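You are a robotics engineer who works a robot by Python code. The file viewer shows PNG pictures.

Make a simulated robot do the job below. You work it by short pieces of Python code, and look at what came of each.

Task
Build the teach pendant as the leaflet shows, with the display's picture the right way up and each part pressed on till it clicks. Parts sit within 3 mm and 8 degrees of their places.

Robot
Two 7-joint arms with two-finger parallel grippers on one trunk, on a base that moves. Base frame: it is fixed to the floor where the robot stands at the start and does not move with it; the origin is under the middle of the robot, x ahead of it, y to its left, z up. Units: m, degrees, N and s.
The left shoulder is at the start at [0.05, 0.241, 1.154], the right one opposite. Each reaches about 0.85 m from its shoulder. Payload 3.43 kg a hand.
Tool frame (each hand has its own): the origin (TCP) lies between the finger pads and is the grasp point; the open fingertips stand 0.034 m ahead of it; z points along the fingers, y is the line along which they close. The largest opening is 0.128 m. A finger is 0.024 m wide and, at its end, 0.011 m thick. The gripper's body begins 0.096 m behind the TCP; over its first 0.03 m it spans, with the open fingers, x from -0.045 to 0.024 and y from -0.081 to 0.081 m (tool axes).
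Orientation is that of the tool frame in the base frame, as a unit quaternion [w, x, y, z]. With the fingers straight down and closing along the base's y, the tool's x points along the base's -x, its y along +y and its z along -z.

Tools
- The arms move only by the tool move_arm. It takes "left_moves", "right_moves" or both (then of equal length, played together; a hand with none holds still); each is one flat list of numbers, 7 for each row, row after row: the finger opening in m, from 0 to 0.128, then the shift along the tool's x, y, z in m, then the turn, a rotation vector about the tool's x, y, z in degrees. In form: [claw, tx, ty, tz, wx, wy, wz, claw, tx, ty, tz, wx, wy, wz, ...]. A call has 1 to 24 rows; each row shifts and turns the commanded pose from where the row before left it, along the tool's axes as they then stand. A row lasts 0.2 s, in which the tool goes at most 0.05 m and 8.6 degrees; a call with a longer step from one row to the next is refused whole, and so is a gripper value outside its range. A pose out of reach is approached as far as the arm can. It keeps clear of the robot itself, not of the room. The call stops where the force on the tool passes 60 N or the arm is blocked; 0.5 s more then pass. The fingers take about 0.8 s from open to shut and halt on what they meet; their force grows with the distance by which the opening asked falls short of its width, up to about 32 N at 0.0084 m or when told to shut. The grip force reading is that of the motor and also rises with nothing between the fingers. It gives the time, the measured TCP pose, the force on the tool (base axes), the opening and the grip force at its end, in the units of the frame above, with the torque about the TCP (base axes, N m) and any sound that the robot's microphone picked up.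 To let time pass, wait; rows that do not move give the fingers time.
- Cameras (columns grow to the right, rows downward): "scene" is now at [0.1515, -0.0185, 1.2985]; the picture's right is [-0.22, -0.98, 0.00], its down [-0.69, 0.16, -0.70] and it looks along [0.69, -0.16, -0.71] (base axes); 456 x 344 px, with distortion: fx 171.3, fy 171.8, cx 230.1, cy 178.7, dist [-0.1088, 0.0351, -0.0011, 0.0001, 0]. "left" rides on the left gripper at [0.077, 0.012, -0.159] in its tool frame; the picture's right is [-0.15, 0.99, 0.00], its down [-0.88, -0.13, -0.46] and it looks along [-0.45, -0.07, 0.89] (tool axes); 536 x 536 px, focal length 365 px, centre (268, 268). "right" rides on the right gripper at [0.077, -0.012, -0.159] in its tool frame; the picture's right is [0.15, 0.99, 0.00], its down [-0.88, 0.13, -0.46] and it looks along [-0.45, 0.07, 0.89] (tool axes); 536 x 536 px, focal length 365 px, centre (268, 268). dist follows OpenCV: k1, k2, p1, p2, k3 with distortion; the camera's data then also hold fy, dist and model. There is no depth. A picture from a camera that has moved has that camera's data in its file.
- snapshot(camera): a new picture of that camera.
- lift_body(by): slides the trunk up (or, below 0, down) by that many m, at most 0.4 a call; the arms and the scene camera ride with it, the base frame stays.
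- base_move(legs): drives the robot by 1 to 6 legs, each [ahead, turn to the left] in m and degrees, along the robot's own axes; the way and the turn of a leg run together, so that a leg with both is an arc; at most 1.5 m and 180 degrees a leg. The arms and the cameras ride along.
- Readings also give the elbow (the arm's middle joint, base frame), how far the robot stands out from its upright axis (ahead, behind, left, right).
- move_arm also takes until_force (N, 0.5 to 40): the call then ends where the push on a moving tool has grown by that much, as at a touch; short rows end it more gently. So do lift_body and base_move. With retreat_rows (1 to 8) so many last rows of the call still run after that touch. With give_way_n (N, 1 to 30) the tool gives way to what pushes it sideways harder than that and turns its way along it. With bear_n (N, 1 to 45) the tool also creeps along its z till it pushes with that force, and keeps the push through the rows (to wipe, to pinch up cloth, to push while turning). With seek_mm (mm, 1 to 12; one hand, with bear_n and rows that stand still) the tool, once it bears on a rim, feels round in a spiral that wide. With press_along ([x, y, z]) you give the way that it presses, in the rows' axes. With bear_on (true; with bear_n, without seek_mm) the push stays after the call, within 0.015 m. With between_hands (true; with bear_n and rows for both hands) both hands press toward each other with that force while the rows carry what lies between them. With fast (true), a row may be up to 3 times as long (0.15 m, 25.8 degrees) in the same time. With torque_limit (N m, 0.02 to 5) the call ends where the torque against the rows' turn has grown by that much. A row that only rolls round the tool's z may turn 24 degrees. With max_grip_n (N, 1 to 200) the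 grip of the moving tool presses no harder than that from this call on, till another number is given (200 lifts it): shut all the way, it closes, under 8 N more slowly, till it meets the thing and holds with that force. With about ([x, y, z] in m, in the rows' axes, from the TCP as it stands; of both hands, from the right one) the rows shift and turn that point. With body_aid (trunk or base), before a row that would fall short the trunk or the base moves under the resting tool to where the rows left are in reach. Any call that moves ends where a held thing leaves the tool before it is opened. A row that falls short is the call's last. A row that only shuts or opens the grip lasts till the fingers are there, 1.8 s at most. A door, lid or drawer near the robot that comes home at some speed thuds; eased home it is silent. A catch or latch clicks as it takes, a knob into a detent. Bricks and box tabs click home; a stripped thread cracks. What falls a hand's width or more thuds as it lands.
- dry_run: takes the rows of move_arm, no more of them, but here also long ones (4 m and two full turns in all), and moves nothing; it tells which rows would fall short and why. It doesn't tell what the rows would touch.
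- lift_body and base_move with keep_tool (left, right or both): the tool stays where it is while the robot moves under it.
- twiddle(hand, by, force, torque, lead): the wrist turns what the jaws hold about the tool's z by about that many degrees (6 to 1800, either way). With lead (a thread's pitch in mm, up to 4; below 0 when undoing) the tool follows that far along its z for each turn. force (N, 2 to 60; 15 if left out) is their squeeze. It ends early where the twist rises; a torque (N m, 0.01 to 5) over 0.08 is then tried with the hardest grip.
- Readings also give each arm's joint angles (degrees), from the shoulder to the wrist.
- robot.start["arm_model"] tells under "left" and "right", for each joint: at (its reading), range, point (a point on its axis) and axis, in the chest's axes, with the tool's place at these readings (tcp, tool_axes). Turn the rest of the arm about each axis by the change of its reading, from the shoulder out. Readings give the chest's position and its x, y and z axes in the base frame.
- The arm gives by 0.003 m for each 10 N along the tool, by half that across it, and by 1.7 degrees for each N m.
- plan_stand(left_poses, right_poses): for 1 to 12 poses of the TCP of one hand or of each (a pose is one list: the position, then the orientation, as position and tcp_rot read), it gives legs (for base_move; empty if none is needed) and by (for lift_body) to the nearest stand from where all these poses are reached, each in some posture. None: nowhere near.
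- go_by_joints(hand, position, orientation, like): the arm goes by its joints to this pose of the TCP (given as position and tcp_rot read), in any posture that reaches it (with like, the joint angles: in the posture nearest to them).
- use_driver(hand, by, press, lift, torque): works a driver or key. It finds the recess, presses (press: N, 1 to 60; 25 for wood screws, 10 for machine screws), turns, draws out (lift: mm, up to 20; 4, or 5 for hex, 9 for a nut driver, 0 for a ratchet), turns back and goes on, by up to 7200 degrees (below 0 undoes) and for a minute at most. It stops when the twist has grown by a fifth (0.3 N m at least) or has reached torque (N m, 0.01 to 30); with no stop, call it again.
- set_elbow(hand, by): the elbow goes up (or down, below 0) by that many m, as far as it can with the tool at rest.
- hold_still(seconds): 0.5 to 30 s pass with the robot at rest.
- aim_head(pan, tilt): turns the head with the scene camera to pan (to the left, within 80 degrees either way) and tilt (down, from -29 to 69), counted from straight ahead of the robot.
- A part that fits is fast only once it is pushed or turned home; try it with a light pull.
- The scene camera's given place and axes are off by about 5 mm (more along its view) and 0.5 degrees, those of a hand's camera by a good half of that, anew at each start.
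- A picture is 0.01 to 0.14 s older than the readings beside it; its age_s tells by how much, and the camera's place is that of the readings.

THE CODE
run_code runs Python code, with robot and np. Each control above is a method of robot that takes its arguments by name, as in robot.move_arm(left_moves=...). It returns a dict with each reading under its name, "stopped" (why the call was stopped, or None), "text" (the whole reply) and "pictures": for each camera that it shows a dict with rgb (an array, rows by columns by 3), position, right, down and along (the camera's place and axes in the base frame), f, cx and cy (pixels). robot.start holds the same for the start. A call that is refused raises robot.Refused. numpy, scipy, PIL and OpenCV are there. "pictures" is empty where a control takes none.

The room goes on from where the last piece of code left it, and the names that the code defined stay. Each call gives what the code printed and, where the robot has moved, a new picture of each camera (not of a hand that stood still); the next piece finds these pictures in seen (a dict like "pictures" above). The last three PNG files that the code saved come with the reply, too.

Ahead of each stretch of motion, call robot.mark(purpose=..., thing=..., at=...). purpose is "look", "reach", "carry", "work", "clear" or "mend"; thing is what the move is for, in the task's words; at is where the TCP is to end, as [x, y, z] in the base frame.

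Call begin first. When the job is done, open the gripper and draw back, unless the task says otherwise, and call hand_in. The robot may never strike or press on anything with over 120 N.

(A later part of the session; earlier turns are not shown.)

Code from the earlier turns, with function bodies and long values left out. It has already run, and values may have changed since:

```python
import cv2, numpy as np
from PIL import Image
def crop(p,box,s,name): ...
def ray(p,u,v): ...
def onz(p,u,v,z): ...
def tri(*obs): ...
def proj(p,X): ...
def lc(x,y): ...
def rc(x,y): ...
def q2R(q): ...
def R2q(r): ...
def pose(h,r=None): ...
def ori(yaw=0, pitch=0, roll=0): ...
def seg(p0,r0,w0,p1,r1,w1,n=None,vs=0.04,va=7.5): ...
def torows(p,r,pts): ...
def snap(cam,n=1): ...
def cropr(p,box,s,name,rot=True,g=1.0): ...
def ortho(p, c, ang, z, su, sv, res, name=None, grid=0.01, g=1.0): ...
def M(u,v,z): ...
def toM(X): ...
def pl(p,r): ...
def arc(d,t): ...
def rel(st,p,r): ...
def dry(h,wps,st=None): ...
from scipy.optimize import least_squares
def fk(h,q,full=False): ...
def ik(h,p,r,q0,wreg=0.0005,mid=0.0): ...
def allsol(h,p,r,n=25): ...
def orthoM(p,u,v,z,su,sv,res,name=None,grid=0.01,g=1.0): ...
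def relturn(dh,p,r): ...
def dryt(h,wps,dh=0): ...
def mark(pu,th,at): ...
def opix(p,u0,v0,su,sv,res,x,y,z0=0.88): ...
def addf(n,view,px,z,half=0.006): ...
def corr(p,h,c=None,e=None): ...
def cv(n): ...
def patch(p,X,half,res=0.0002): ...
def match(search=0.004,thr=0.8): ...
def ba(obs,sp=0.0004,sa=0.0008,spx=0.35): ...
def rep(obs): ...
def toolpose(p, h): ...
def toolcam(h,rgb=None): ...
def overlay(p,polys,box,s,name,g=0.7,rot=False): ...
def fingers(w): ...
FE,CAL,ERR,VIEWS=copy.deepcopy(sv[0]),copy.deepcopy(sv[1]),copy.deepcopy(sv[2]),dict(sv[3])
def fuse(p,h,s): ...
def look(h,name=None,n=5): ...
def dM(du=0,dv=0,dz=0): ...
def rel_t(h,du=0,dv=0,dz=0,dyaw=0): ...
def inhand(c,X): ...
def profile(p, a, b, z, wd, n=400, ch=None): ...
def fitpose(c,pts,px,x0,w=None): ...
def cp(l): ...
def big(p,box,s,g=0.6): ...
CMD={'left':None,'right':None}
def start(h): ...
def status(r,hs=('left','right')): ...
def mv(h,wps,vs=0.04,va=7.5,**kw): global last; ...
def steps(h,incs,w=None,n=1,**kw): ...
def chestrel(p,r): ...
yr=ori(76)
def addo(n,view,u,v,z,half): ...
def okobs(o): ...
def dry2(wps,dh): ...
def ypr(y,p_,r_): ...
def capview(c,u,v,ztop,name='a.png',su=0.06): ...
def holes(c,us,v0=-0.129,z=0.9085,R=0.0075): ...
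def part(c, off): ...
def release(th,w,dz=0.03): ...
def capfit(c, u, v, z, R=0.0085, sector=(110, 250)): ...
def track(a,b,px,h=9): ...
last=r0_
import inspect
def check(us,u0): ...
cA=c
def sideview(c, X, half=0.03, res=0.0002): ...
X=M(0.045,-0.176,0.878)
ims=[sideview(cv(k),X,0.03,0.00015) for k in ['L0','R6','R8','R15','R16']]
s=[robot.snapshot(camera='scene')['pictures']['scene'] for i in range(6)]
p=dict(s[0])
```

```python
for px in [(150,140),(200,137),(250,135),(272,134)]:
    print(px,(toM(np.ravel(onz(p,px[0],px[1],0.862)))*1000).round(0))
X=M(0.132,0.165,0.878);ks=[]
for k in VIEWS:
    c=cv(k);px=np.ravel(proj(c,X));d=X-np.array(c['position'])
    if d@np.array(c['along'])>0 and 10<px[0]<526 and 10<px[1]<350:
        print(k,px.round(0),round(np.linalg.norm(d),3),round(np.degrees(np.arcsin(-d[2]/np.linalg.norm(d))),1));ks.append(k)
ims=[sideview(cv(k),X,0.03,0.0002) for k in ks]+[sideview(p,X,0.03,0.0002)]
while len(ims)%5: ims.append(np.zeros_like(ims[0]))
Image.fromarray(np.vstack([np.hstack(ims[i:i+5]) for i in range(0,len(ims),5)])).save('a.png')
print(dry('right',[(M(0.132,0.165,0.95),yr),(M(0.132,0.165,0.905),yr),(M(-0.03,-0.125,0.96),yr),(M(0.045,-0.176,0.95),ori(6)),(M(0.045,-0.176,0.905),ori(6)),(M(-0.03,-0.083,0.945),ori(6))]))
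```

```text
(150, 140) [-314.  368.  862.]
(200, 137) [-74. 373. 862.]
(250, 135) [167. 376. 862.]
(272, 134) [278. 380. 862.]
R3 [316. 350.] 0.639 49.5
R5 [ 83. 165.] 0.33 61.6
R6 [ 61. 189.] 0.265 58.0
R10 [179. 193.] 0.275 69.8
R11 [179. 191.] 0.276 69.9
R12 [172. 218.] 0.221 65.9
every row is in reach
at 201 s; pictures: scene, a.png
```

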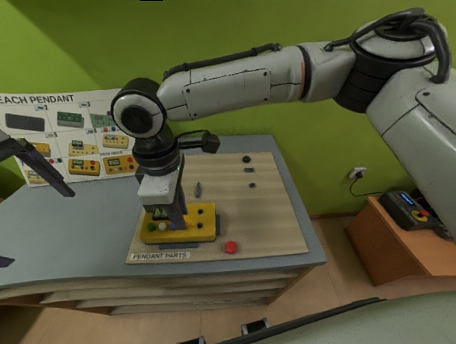

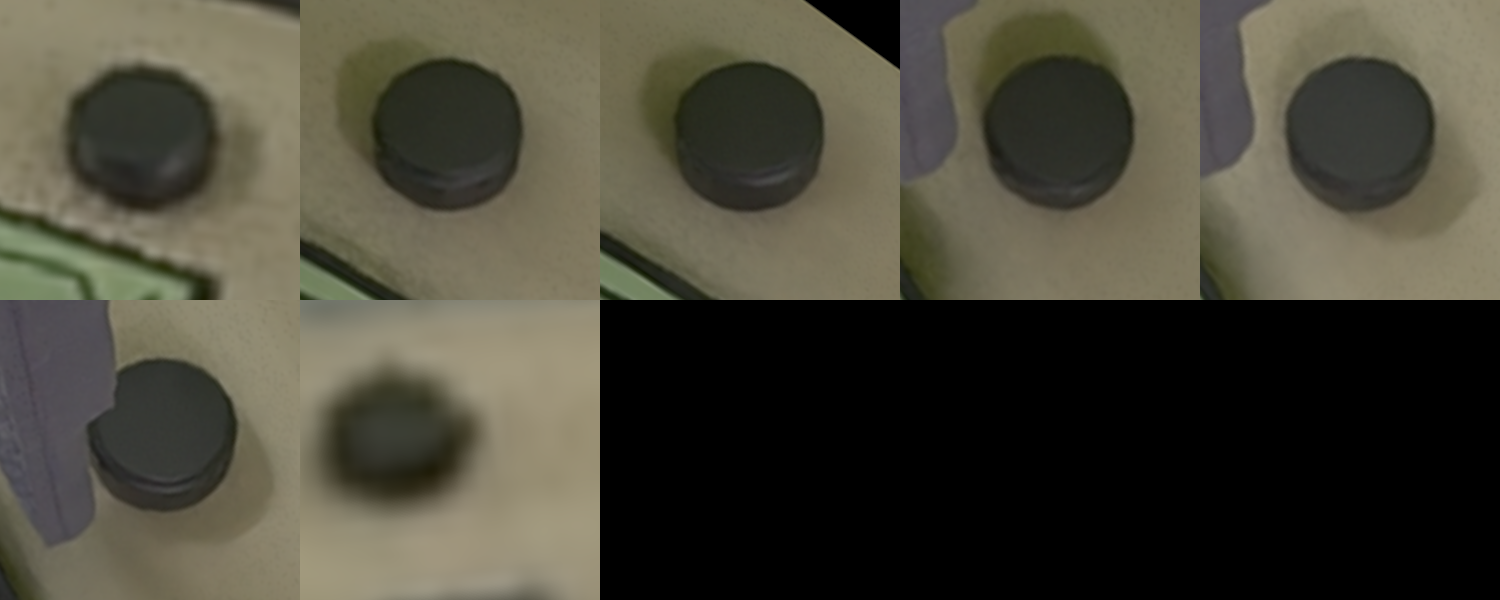

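```python
from scipy.optimize import minimize
def silfit(cams,x0,maskf,half=0.025,res=0.0003):
    # fit an upright cylinder (u,v,z0,z1,R) to silhouette edges
    E=[]
    for c in cams:
        X=M(x0[0],x0[1],(x0[2]+x0[3])/2);im=sideview(c,X,half,res).astype(float);m=maskf(im).astype(np.uint8)
        n,lab,stt,cen=cv2.connectedComponentsWithStats(m);k=lab[lab.shape[0]//2,lab.shape[1]//2]
        cs,_=cv2.findContours((lab==k).astype(np.uint8),cv2.RETR_EXTERNAL,cv2.CHAIN_APPROX_NONE);pts=cs[0][:,0,:].astype(float)
        P=np.array(c['position']);d=X-P;D=np.linalg.norm(d);d/=D;rt=np.cross(d,[0,0,1.]);rt/=np.linalg.norm(rt);up=np.cross(rt,d)
        E.append((P,d,rt,up,D,np.c_[(pts[:,0]+.5)*res-half,half-(pts[:,1]+.5)*res]))
    an=np.linspace(0,2*np.pi,72,endpoint=False);dirs=np.c_[np.cos(an),np.sin(an)]
    def f(x):
        o=[]
        ring=np.array([M(x[0]+x[4]*np.cos(a),x[1]+x[4]*np.sin(a),z) for a in an for z in (x[2],x[3])])
        for P,d,rt,up,D,pts in E:
            q=ring-P;q=np.c_[q@rt,q@up]*(D/(q@d))[:,None]
            o+=list(((q@dirs.T).max(0)-(pts@dirs.T).max(0)-res/2)*1000)
        return np.array(o)
    s=least_squares(f,x0,x_scale=0.001,loss='soft_l1',f_scale=0.3);return s.x*1000,np.sqrt(np.mean(s.fun**2))
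dark=lambda im:(im.sum(2)<250)&(im[...,2]>0.8*im[...,1])
print(silfit([cv(k) for k in ['R5','R6','R10','R11']],[0.132,0.165,0.873,0.884,0.0145],dark))
red=lambda im:im[...,0]>1.35*im[...,1]
print(silfit([cv(k) for k in ['R7','R8','R9','L0','L4']]+[cA],[0.045,-0.176,0.879,0.886,0.015],red))
```

```text
(array([128.3895, 169.2097, 868.5701, 868.5701,  15.3558]), np.float64(2.301067498681522))
(array([  45.0223, -175.9967,  877.8375,  885.4771,   15.0112]), np.float64(0.7998747533260664))
at 201 s; pictures: none, as the robot has not moved
```

```python
mark('reach','black knob',M(0.132,0.165,0.907))
mv('right',[(M(0.105,0.125,0.972),yr,0.042,8),(M(0.127,0.157,0.956),yr,0.042,2),(M(0.1315,0.164,0.936),yr,0.042,2)])
c=look('right','R18');cK=c
orthoM(c,0.132,0.165,0.884,0.04,0.04,0.0001,'a.png',0.005,0.6)
```

```text
t 203.5 | right M [136.4 162.  931.6] ypr [75.46  0.    0.  ] F(uvz) [-0.3  0.  -0.1] T [-0.02  0.    0.04] w 0.042 g 0.0
tcp est [136.2 161.1 932.6] [75.48 -0.01 -0.04]
at 204 s; pictures: scene, right, a.png
```

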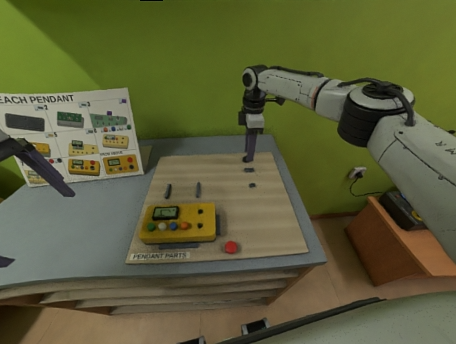

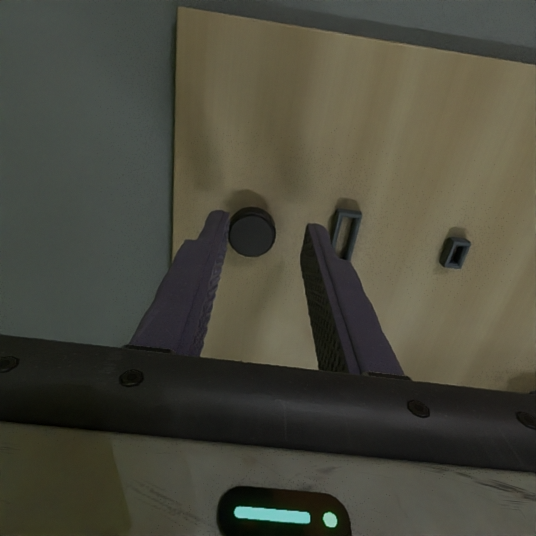

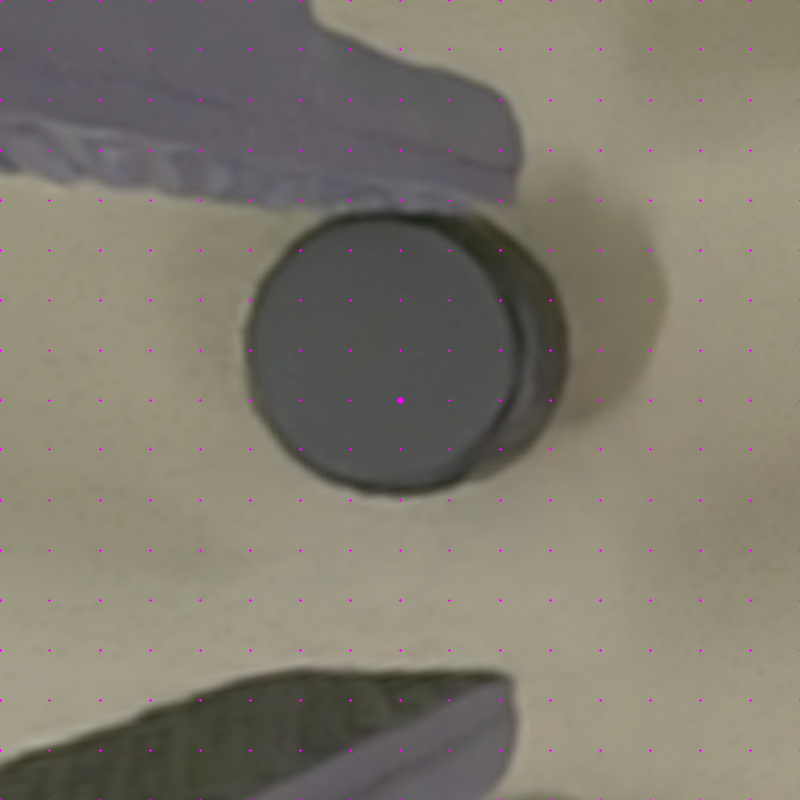

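```python
rows=[]
for k in ['R5','R6','R10','R11','R18']:
    c=cv(k);P=toM(np.array(c['position']));a=np.degrees(np.arctan2(0.169-P[1],0.131-P[0]))
    cen,rms=capfit(c,0.1307,0.169,0.884,0.0142,(a-65,a+65));sl=(cen-P[:2])/(0.884-P[2])
    print(k,(cen*1000).round(2),round(rms,2),sl.round(3));rows.append((cen,sl))
A=np.vstack([np.c_[np.eye(2),-sl] for cen,sl in rows]);b=np.concatenate([cen for cen,sl in rows])
x=np.linalg.lstsq(A,b,rcond=None)[0];print(x*1000,(A@x-b)*1000)
Image.fromarray(np.hstack([orthoM(cv(k),0.131,0.169,0.884,0.022,0.022,0.0001,None,0.005,0.6) for k in ['R5','R6','R11','R18']])).save('a.png')
```

```text
R5 [130.44 168.24] 0.18 [ 0.293 -0.482]
R6 [130.55 167.81] 0.12 [ 0.361 -0.549]
R10 [131.02 169.15] 0.26 [ 0.322 -0.22 ]
R11 [130.62 169.1 ] 0.18 [ 0.321 -0.218]
R18 [130.66 169.88] 0.14 [0.411 0.009]
[129.4718 169.8498  -3.4733] [ 0.0465 -0.0627  0.1748  0.1316 -0.4324 -0.0632 -0.0319 -0.0053  0.243  -0.0004]
at 204 s; pictures: a.png
```

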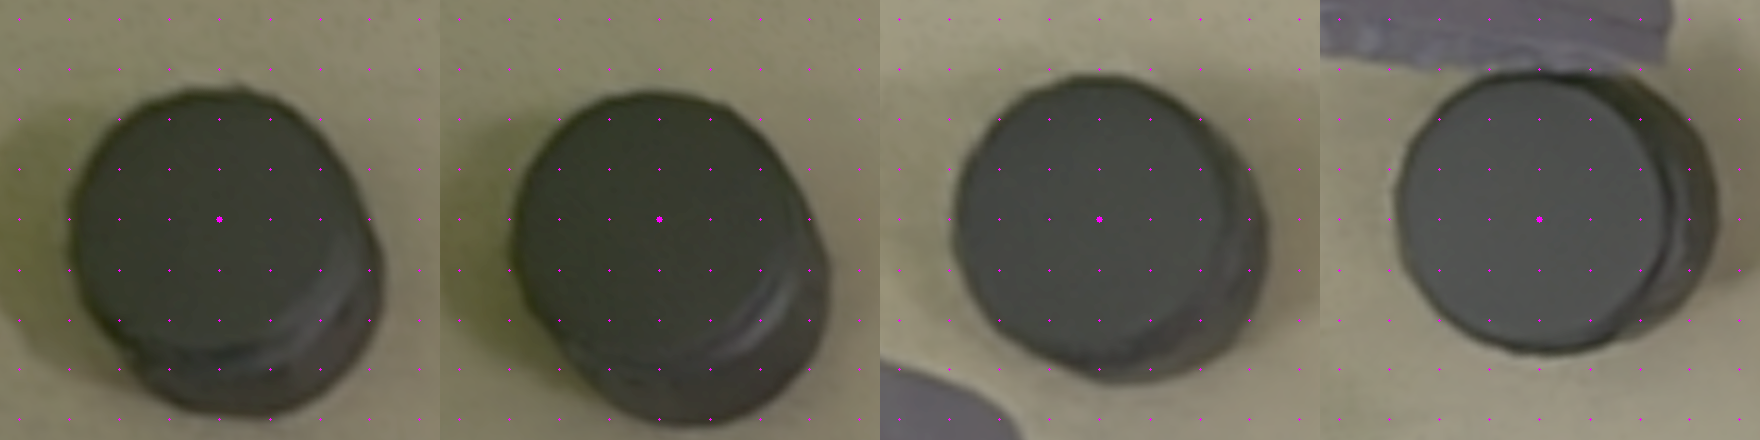

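```python
steps('right',[(-5.5,7.0,-7,2),(0,0,-17,3)],until_force=4)
c=look('right')
cen,rms=capfit(c,0.1294,0.1698,0.8807,0.0144,(120,240));print(cen*1000,rms,(cen-toM(c['tcp'])[:2])*1000)
orthoM(c,0.130,0.170,0.8807,0.04,0.04,0.0001,'a.png',0.005,0.6)
```

```text
t 205.0 | right M [128.5 168.5 906.9] ypr [75.46  0.    0.  ] F(uvz) [ 0.1  0.8 -0.3] T [ 0.01 -0.01  0.01] w 0.042 g 0.1
tcp est [129.2 168.9 907.6] [75.43 -0.03 -0.09]
[130.0018 169.9899] 0.16445995174948153 [0.836  1.0967]
at 205 s; pictures: scene, right, a.png
```

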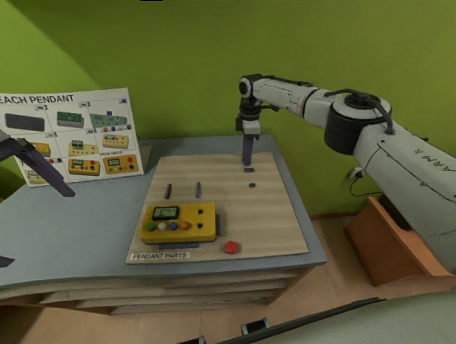

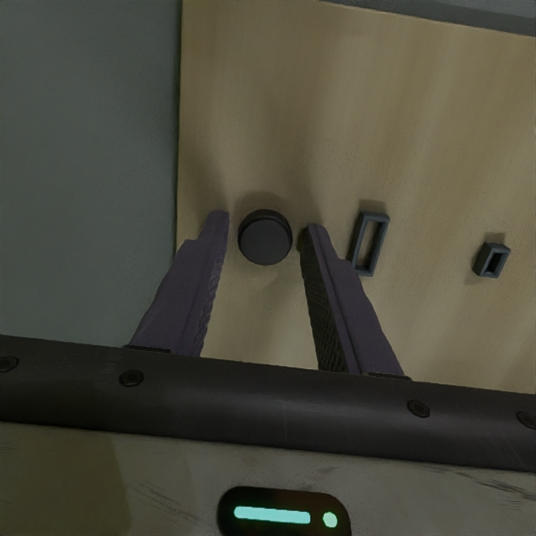

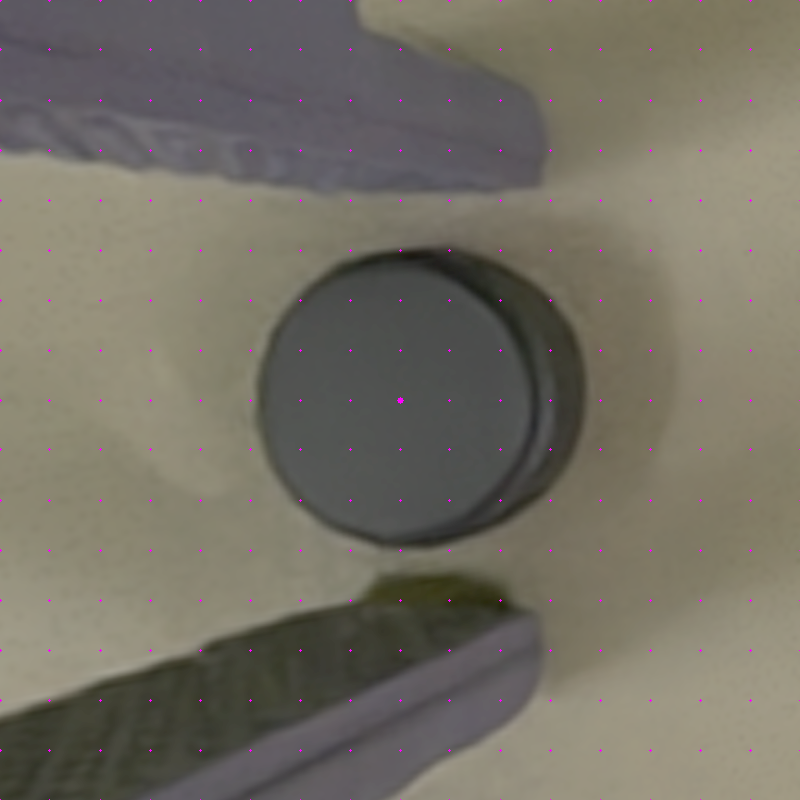

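```python
mv('right',[(None,None,0.018,1)])
c=look('right');tK=toM(c['tcp'])
cen,rms=capfit(c,0.130,0.1698,0.8807,0.0144,(125,235));print(cen*1000,rms,(cen-tK[:2])*1000);dK=tK[2]-0.8807;offK=cen-tK[:2]
assert 0.026<last['right_width']<0.032
mark('carry','black knob',M(-0.031,-0.1262,0.946))
p,r=pose('right')
mv('right',[(p+dM(0,0,0.025),yr,None,1),(M(0.118,0.148,0.955),yr,None,1),(M(0.045,0.015,0.976),yr,None,4),(M(-0.018,-0.104,0.976),yr,None,4),(M(-0.028,-0.121,0.971),yr,None,1),(M(-0.0308,-0.1258,0.960),yr,None,2)])
c=look('right');t=toM(c['tcp'])
cen,rms=capfit(c,t[0]+offK[0],t[1]+offK[1],t[2]-dK,0.0144,(125,235));print('knob',cen*1000,rms,(cen-t[:2])*1000)
print(holes(c,[-0.030],-0.0836))
Image.fromarray(np.hstack([orthoM(c,-0.030,-0.115,t[2]-dK,0.035,0.045,0.0001,None,0.005,0.6),orthoM(c,-0.030,-0.115,0.9085,0.05,0.045,0.0001,None,0.005,0.7)])).save('a.png')
```

```text
t 205.8 | right M [128.5 168.7 907. ] ypr [75.46  0.    0.  ] F(uvz) [0.8 0.7 0.3] T [-0.01  0.05  0.01] w 0.0289 g 32.2
tcp est [129.2 169.1 907.7] [75.43 -0.03 -0.14]
[130.1163 170.0582] 0.18587869765750323 [0.9245 0.9327]
t 208.8 | right M [ -28.5 -127.3  962.9] ypr [76.6   0.11  0.23] F(uvz) [-0.  -0.6  0.9] T [-0.   -0.02 -0.03] w 0.0289 g 31.8
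tcp est [ -28.9 -128.1  962.5] [76.51  0.1   0.21]
knob [ -27.8191 -127.5207] 0.34630383395809755 [1.0456 0.5575]
[[-30.5846 -83.0818  13.6399]]
at 209 s; pictures: scene, right, a.png
```

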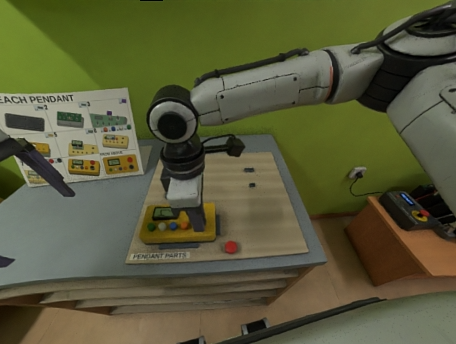

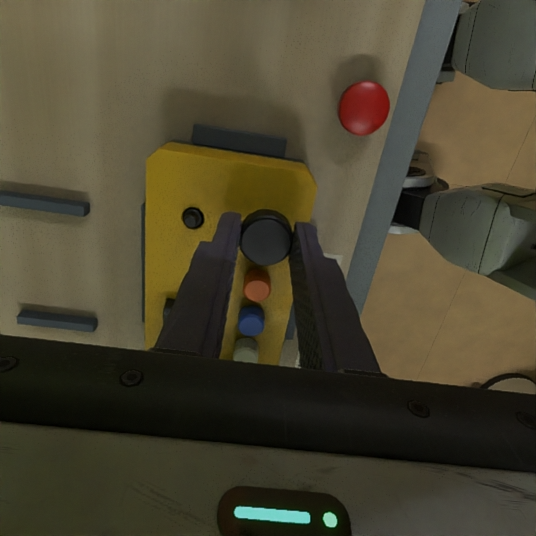

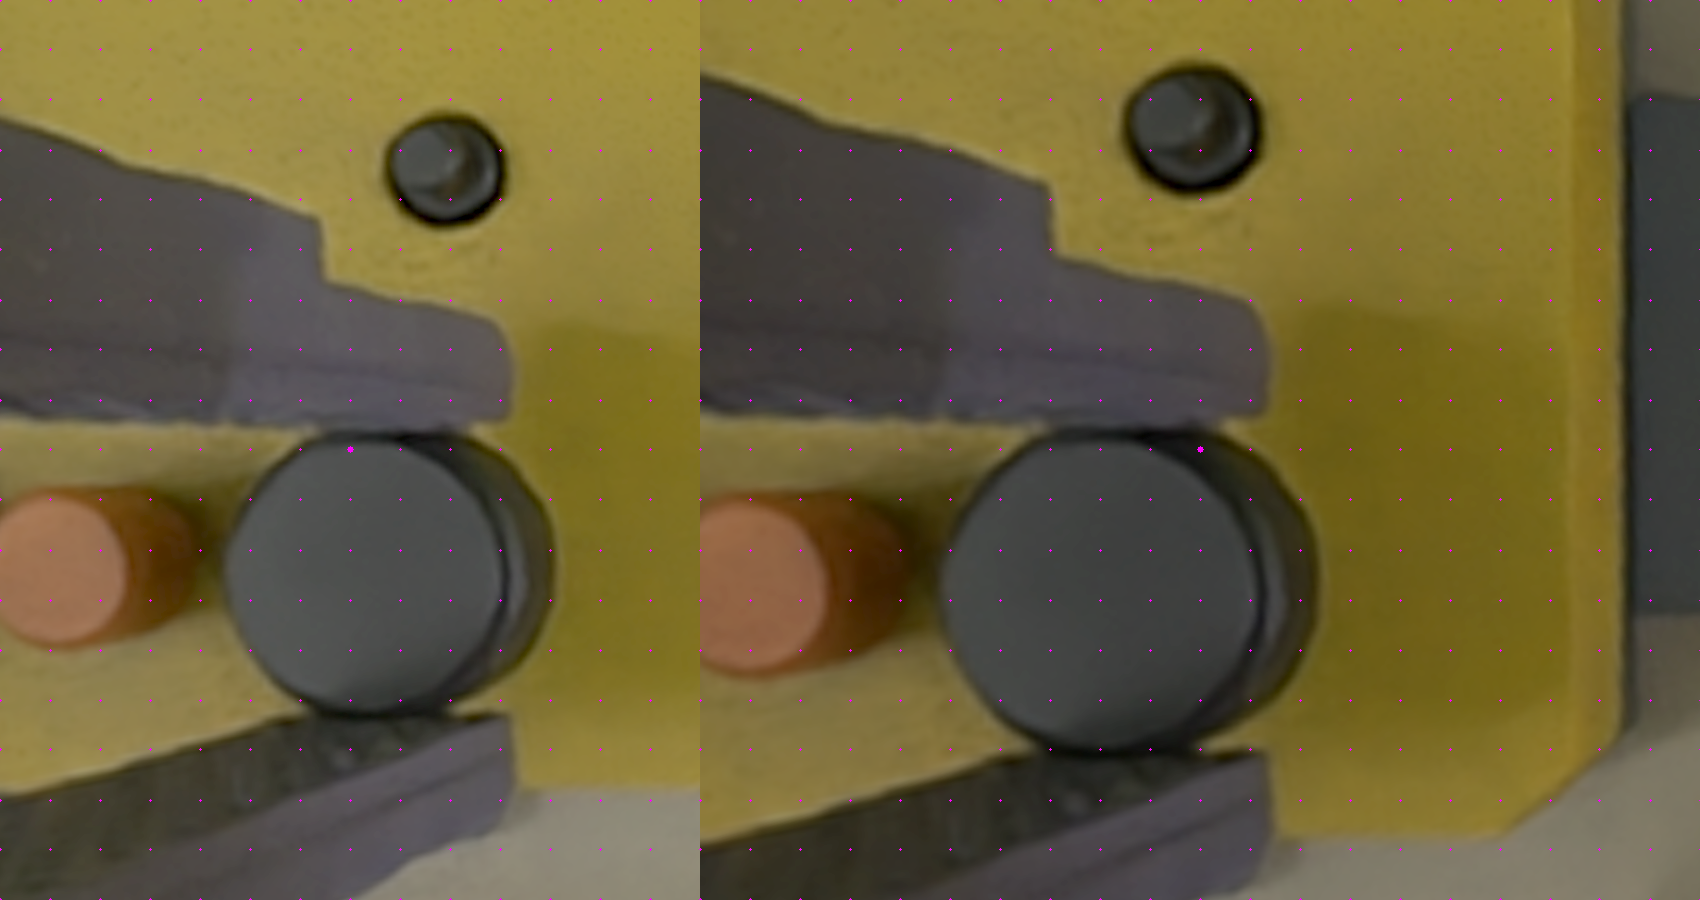

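```python
steps('right',[(-2.7,2.1,-5,2)])
def checkK():
    c=look('right');t=toM(c['tcp'])
    cen,rms=capfit(c,t[0]+offK[0],t[1]+offK[1],t[2]-dK,0.0144,(125,235));print('knob',cen*1000,rms,(cen-t[:2])*1000)
    print(holes(c,[-0.030],-0.0836))
    Image.fromarray(np.hstack([orthoM(c,-0.030,-0.115,t[2]-dK,0.035,0.045,0.0001,None,0.005,0.6),orthoM(c,-0.030,-0.115,0.9085,0.05,0.045,0.0001,None,0.005,0.7)])).save('a.png')
    return c
c=checkK()
```

```text
t 209.4 | right M [ -32.6 -125.1  956.6] ypr [76.6   0.11  0.23] F(uvz) [-0.2  0.  -0.3] T [-0.01 -0.01  0.01] w 0.0289 g 31.9
tcp est [ -31.9 -124.9  957.9] [76.49  0.08  0.22]
knob [ -30.9777 -124.4187] 0.32085899690931363 [0.9175 0.4538]
[[-29.9398 -83.2306  13.4708]]
at 209 s; pictures: scene, right, a.png
```

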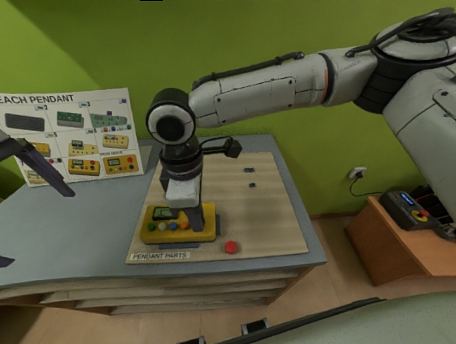

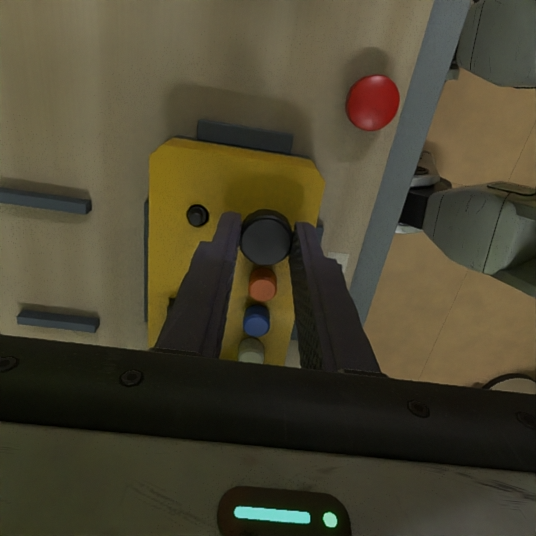

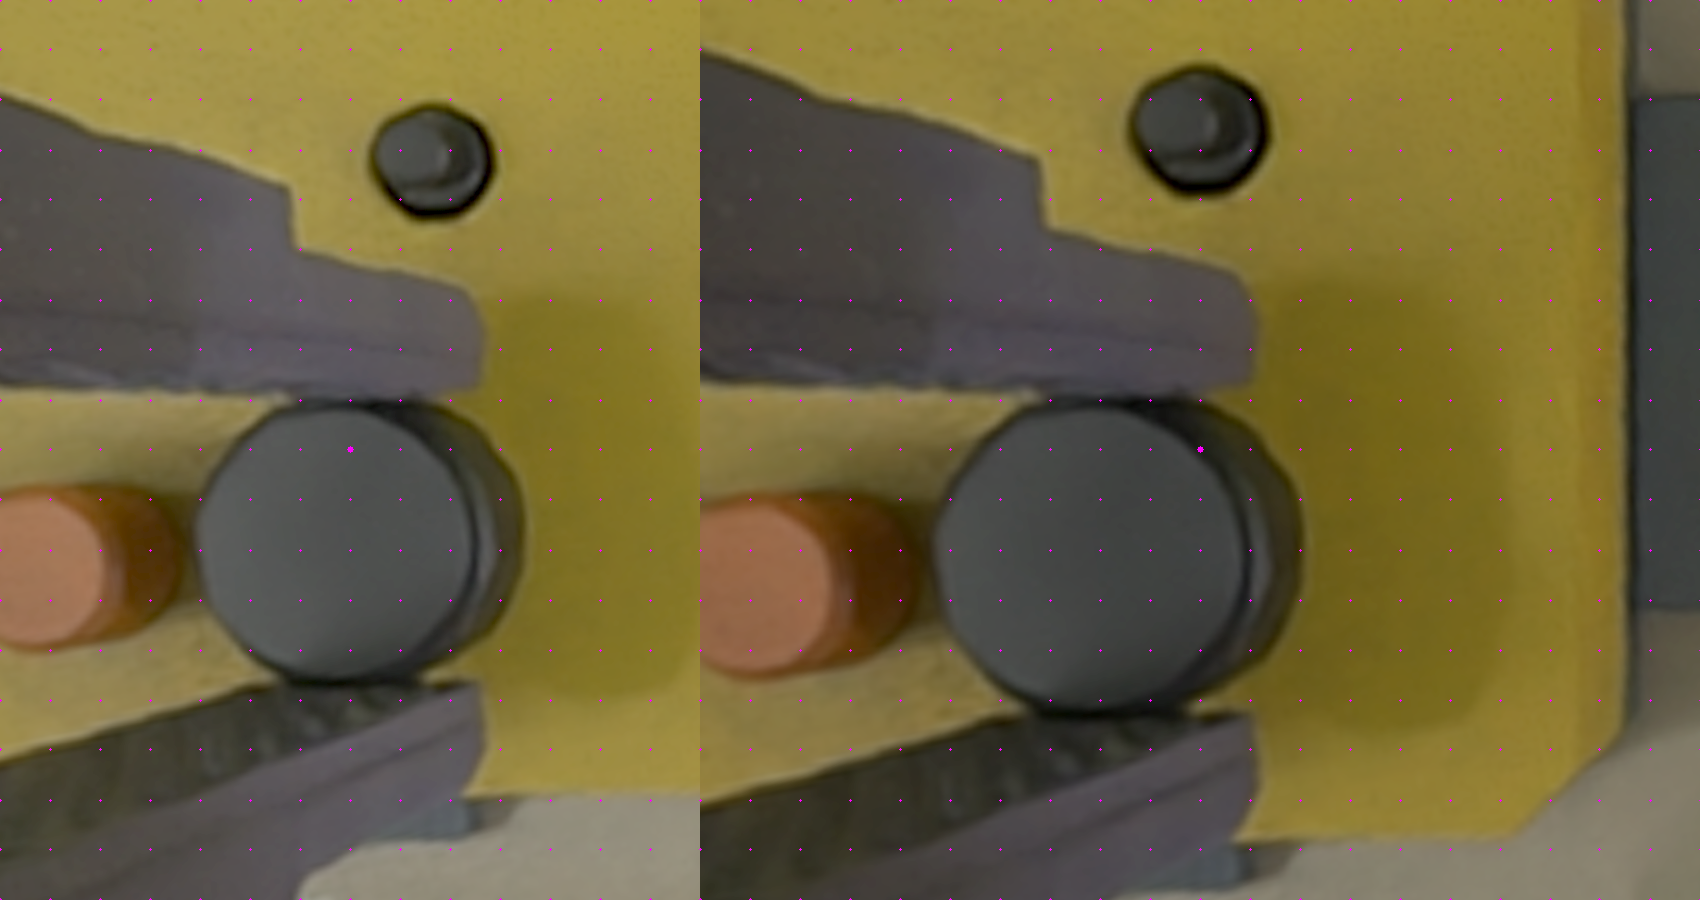

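```python
mark('work','black knob',M(-0.0315,-0.1256,0.946))
steps('right',[(0.35,-0.4,-1.5,1),(0,0,-15,7)],until_force=15)
c=checkK();print(CMD['right'] and toM(CMD['right'][0])*1000)
```

```text
t 211.4 | right M [ -32.  -124.9  949.9] ypr [76.35  0.36  0.28] F(uvz) [-1.6  0.1 -3.5] T [-0.06  0.    0.04] w 0.0289 g 31.9
   >> heard: snap
   >> stopped in row 7 (right hand): the force on the tool changed by as much as was asked; the commanded pose now lies on the row's line, as far along as the tool got
tcp est [ -33.2 -125.2  950.8] [76.37  0.24  0.23]
knob [ -31.9914 -124.6701] 0.21941955986791095 [1.2572 0.535 ]
[[-31.9319 -82.577   13.7999]]
None
at 211 s; pictures: scene, right, a.png
```

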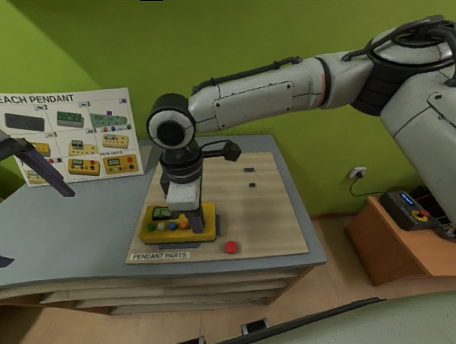

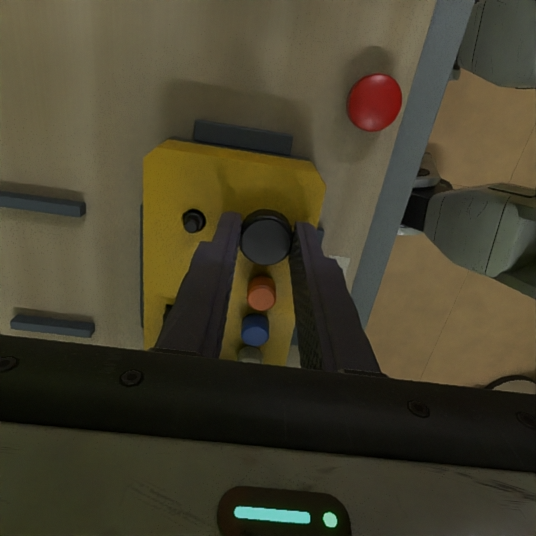

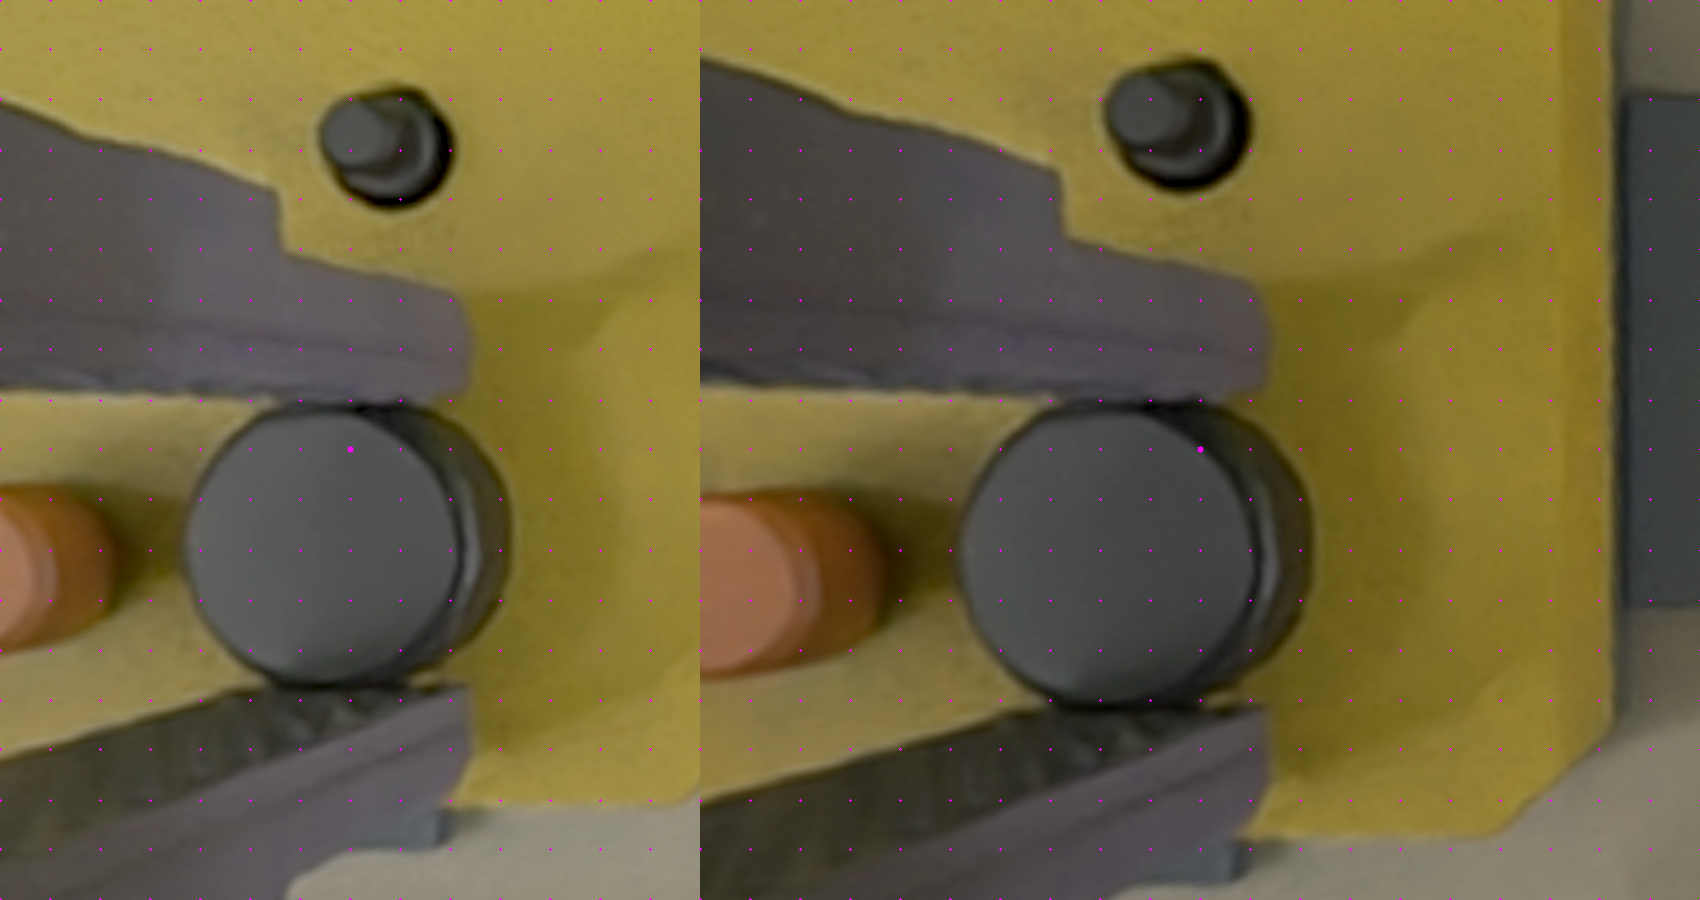

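```python
steps('right',[(0.3,0,-4,3)])
c=checkK();print(CMD['right'] and toM(CMD['right'][0])*1000)
```

```text
t 212.1 | right M [ -32.2 -124.8  947.5] ypr [76.51  0.09  0.07] F(uvz) [ 0.8 -0.3  0.6] T [-0.   0.1  0. ] w 0.0289 g 32.0
tcp est [ -31.3 -125.2  947.9] [76.45  0.11  0.  ]
knob [ -30.1562 -124.5742] 0.20295432010830328 [1.1853 0.6655]
[[-29.3274 -82.8736  13.7722]]
None
at 212 s; pictures: scene, a.png
```

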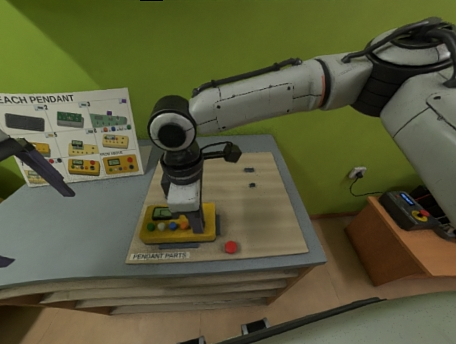

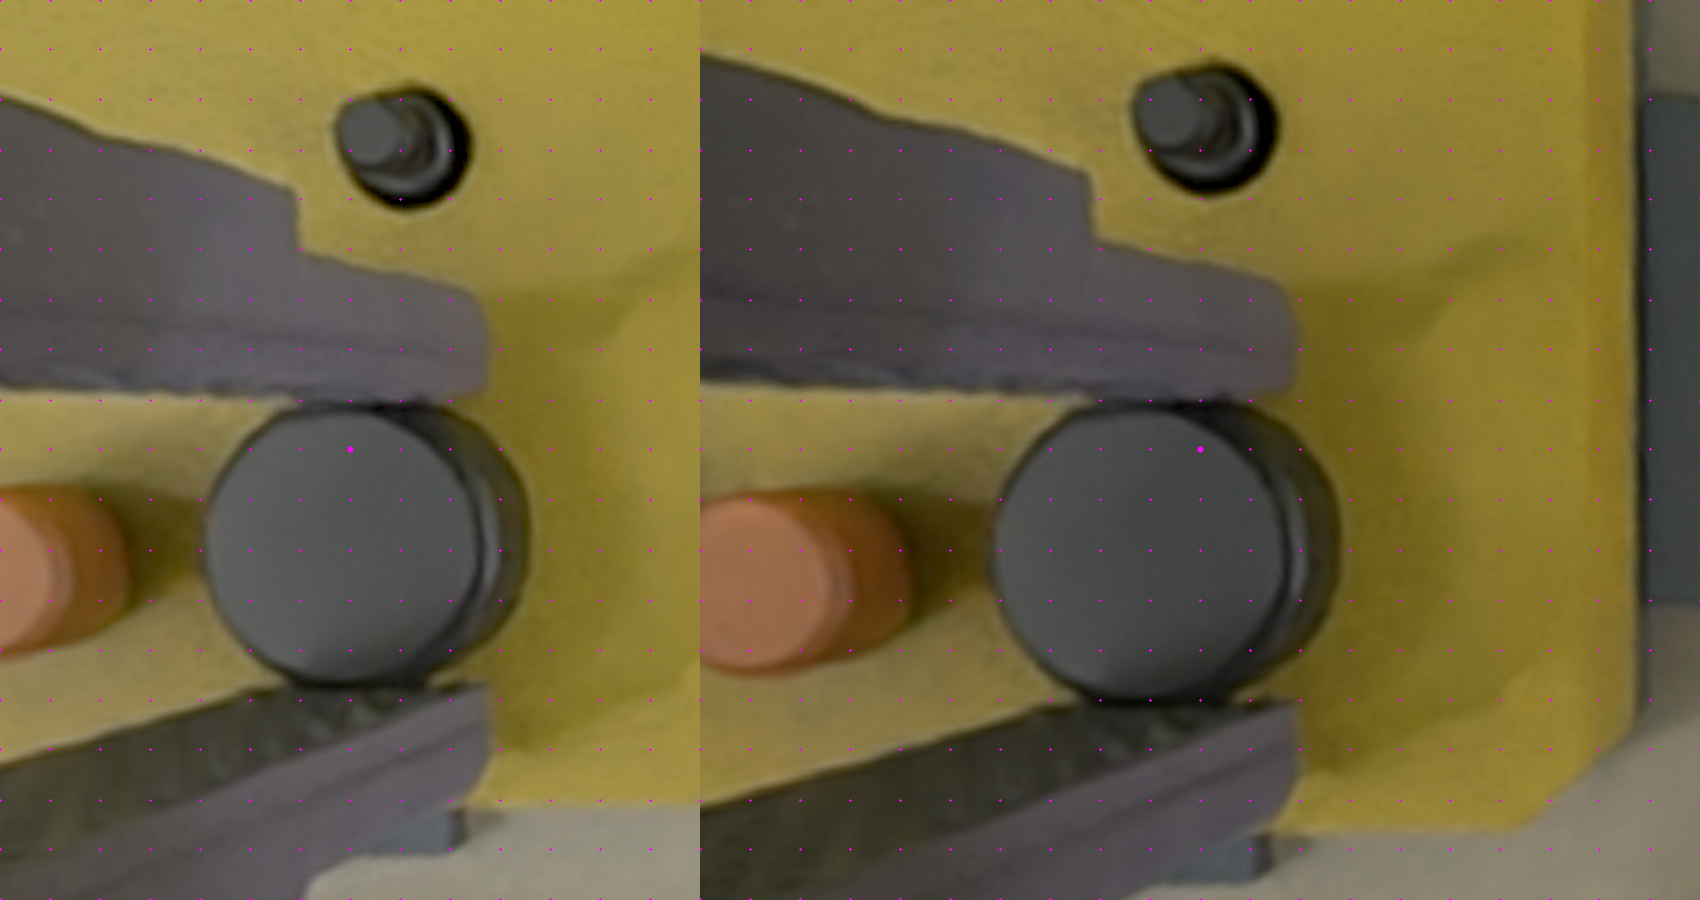

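```python
steps('right',[(0,0,-2.5,2)])
c=checkK()
assert np.linalg.norm(last['right_ft_force'])<9
mark('clear','black knob',M(-0.032,-0.125,0.972))
mv('right',[(None,None,0.039,1)]);CMD['right']=None
if last['right_width']>0.037 and np.linalg.norm(last['right_ft_force'])<4:
    steps('right',[(0,0,8,1),(0,0,19,1)])
c=look('right','R19')
print(holes(c,[-0.030],-0.0836))
orthoM(c,-0.03,-0.125,0.9205,0.1,0.075,0.00015,'b.png',0.01,0.7)
```

```text
t 212.7 | right M [ -31.2 -125.   947.4] ypr [76.51  0.09  0.07] F(uvz) [ 0.9 -0.5  5.1] T [0.   0.03 0.02] w 0.0289 g 31.7
tcp est [ -31.9 -124.8  948.3] [76.38  0.02 -0.05]
knob [ -30.749  -124.1289] 0.23558601045122543 [1.1315 0.6949]
[[-30.6355 -82.3868  13.5514]]
t 214.0 | right M [ -31.2 -124.9  947.5] ypr [76.51  0.25  0.05] F(uvz) [-0.2  0.1 -0.6] T [ 0.02 -0.03  0.02] w 0.0386 g 0.1
t 214.8 | right M [ -30.4 -126.   972.5] ypr [76.51  0.09  0.07] F(uvz) [-0.5 -0.   0.1] T [-0.02  0.03 -0.04] w 0.0386 g 0.1
tcp est [ -30.6 -126.5  972.5] [76.42  0.14 -0.01]
[[-31.1533 -84.7038  14.5035]]
at 215 s; pictures: scene, right, a.png, b.png
```

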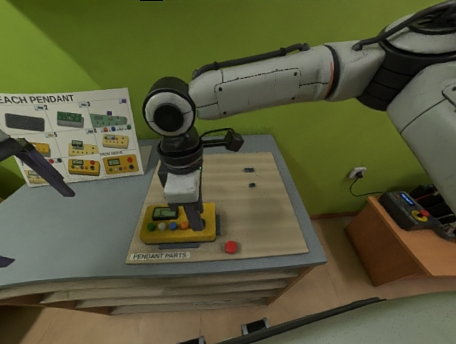

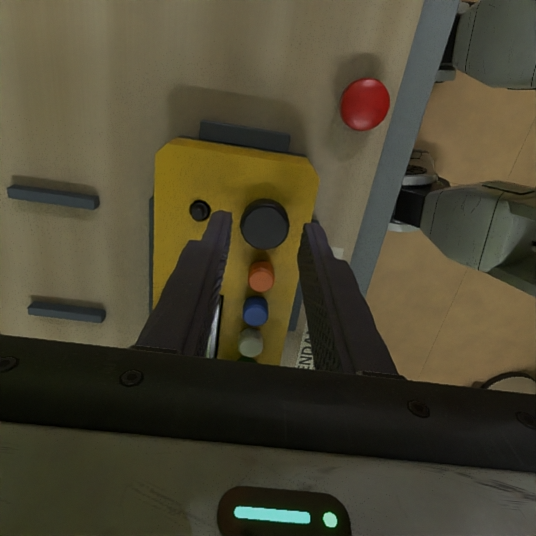

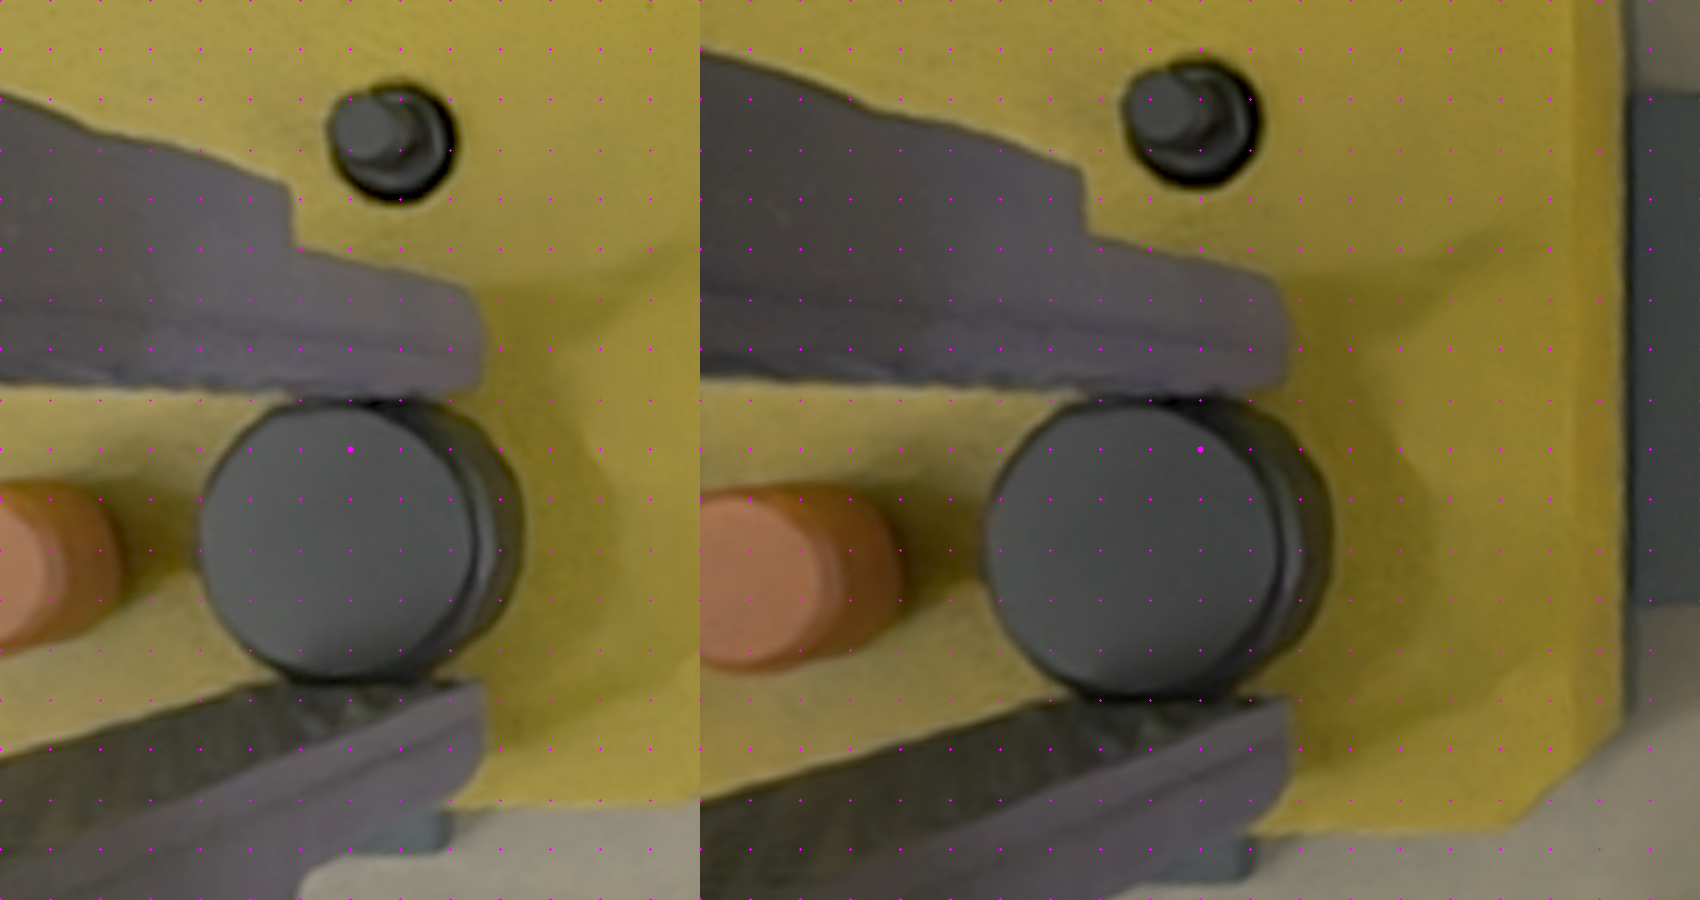

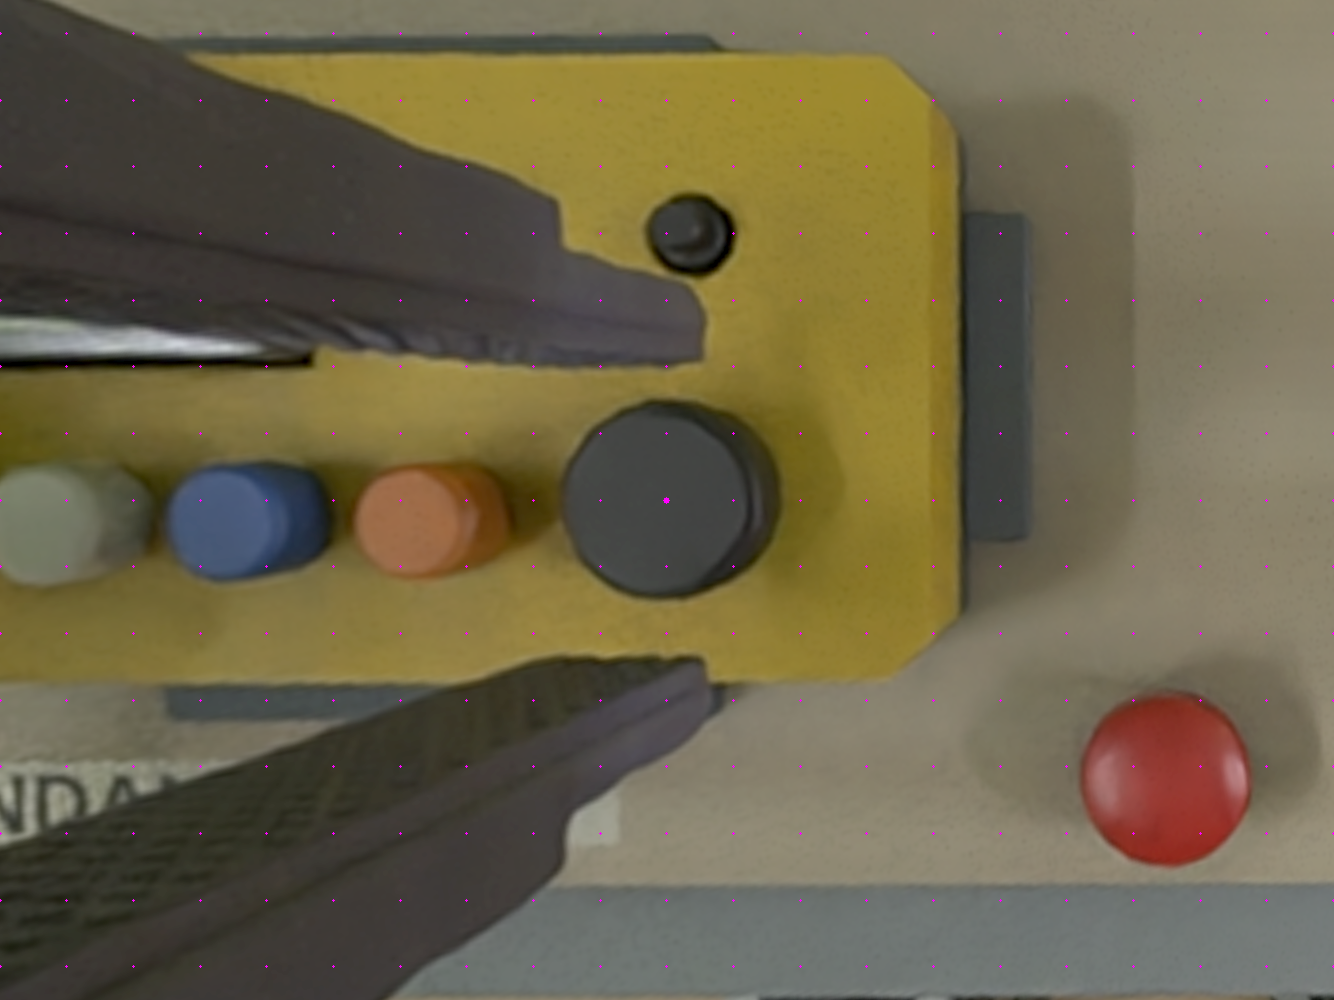

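```python
y2=ori(16)
print(dry('right',[(M(0.045,-0.176,0.95),y2),(M(0.045,-0.176,0.905),y2),(M(-0.03,-0.083,0.98),y2),(M(-0.03,-0.083,0.94),y2)]))
mark('reach','red button',M(0.045,-0.176,0.908))
mv('right',[(M(0.032,-0.167,0.968),ori(28),0.042,6),(M(0.043,-0.1745,0.952),y2,0.042,2),(M(0.045,-0.176,0.934),y2,0.042,2)])
c=look('right','R20')
print(silfit([cv(k) for k in ['R7','R8','R9','R19']]+[cA],[0.045,-0.176,0.879,0.886,0.015],red))
orthoM(c,0.045,-0.176,0.8855,0.04,0.04,0.0001,'a.png',0.005,0.7)
```

```text
every row is in reach
t 217.3 | right M [  43.8 -174.6  933.4] ypr [15.74 -0.02  0.11] F(uvz) [-0.2 -0.5 -0.1] T [0.01 0.01 0.01] w 0.0428 g 0.1
tcp est [  43.8 -174.   934.8] [15.76 -0.02  0.04]
(array([  44.8121, -175.7862,  878.6591,  885.6433,   15.0556]), np.float64(0.4441881050161791))
at 217 s; pictures: scene, right, a.png
```

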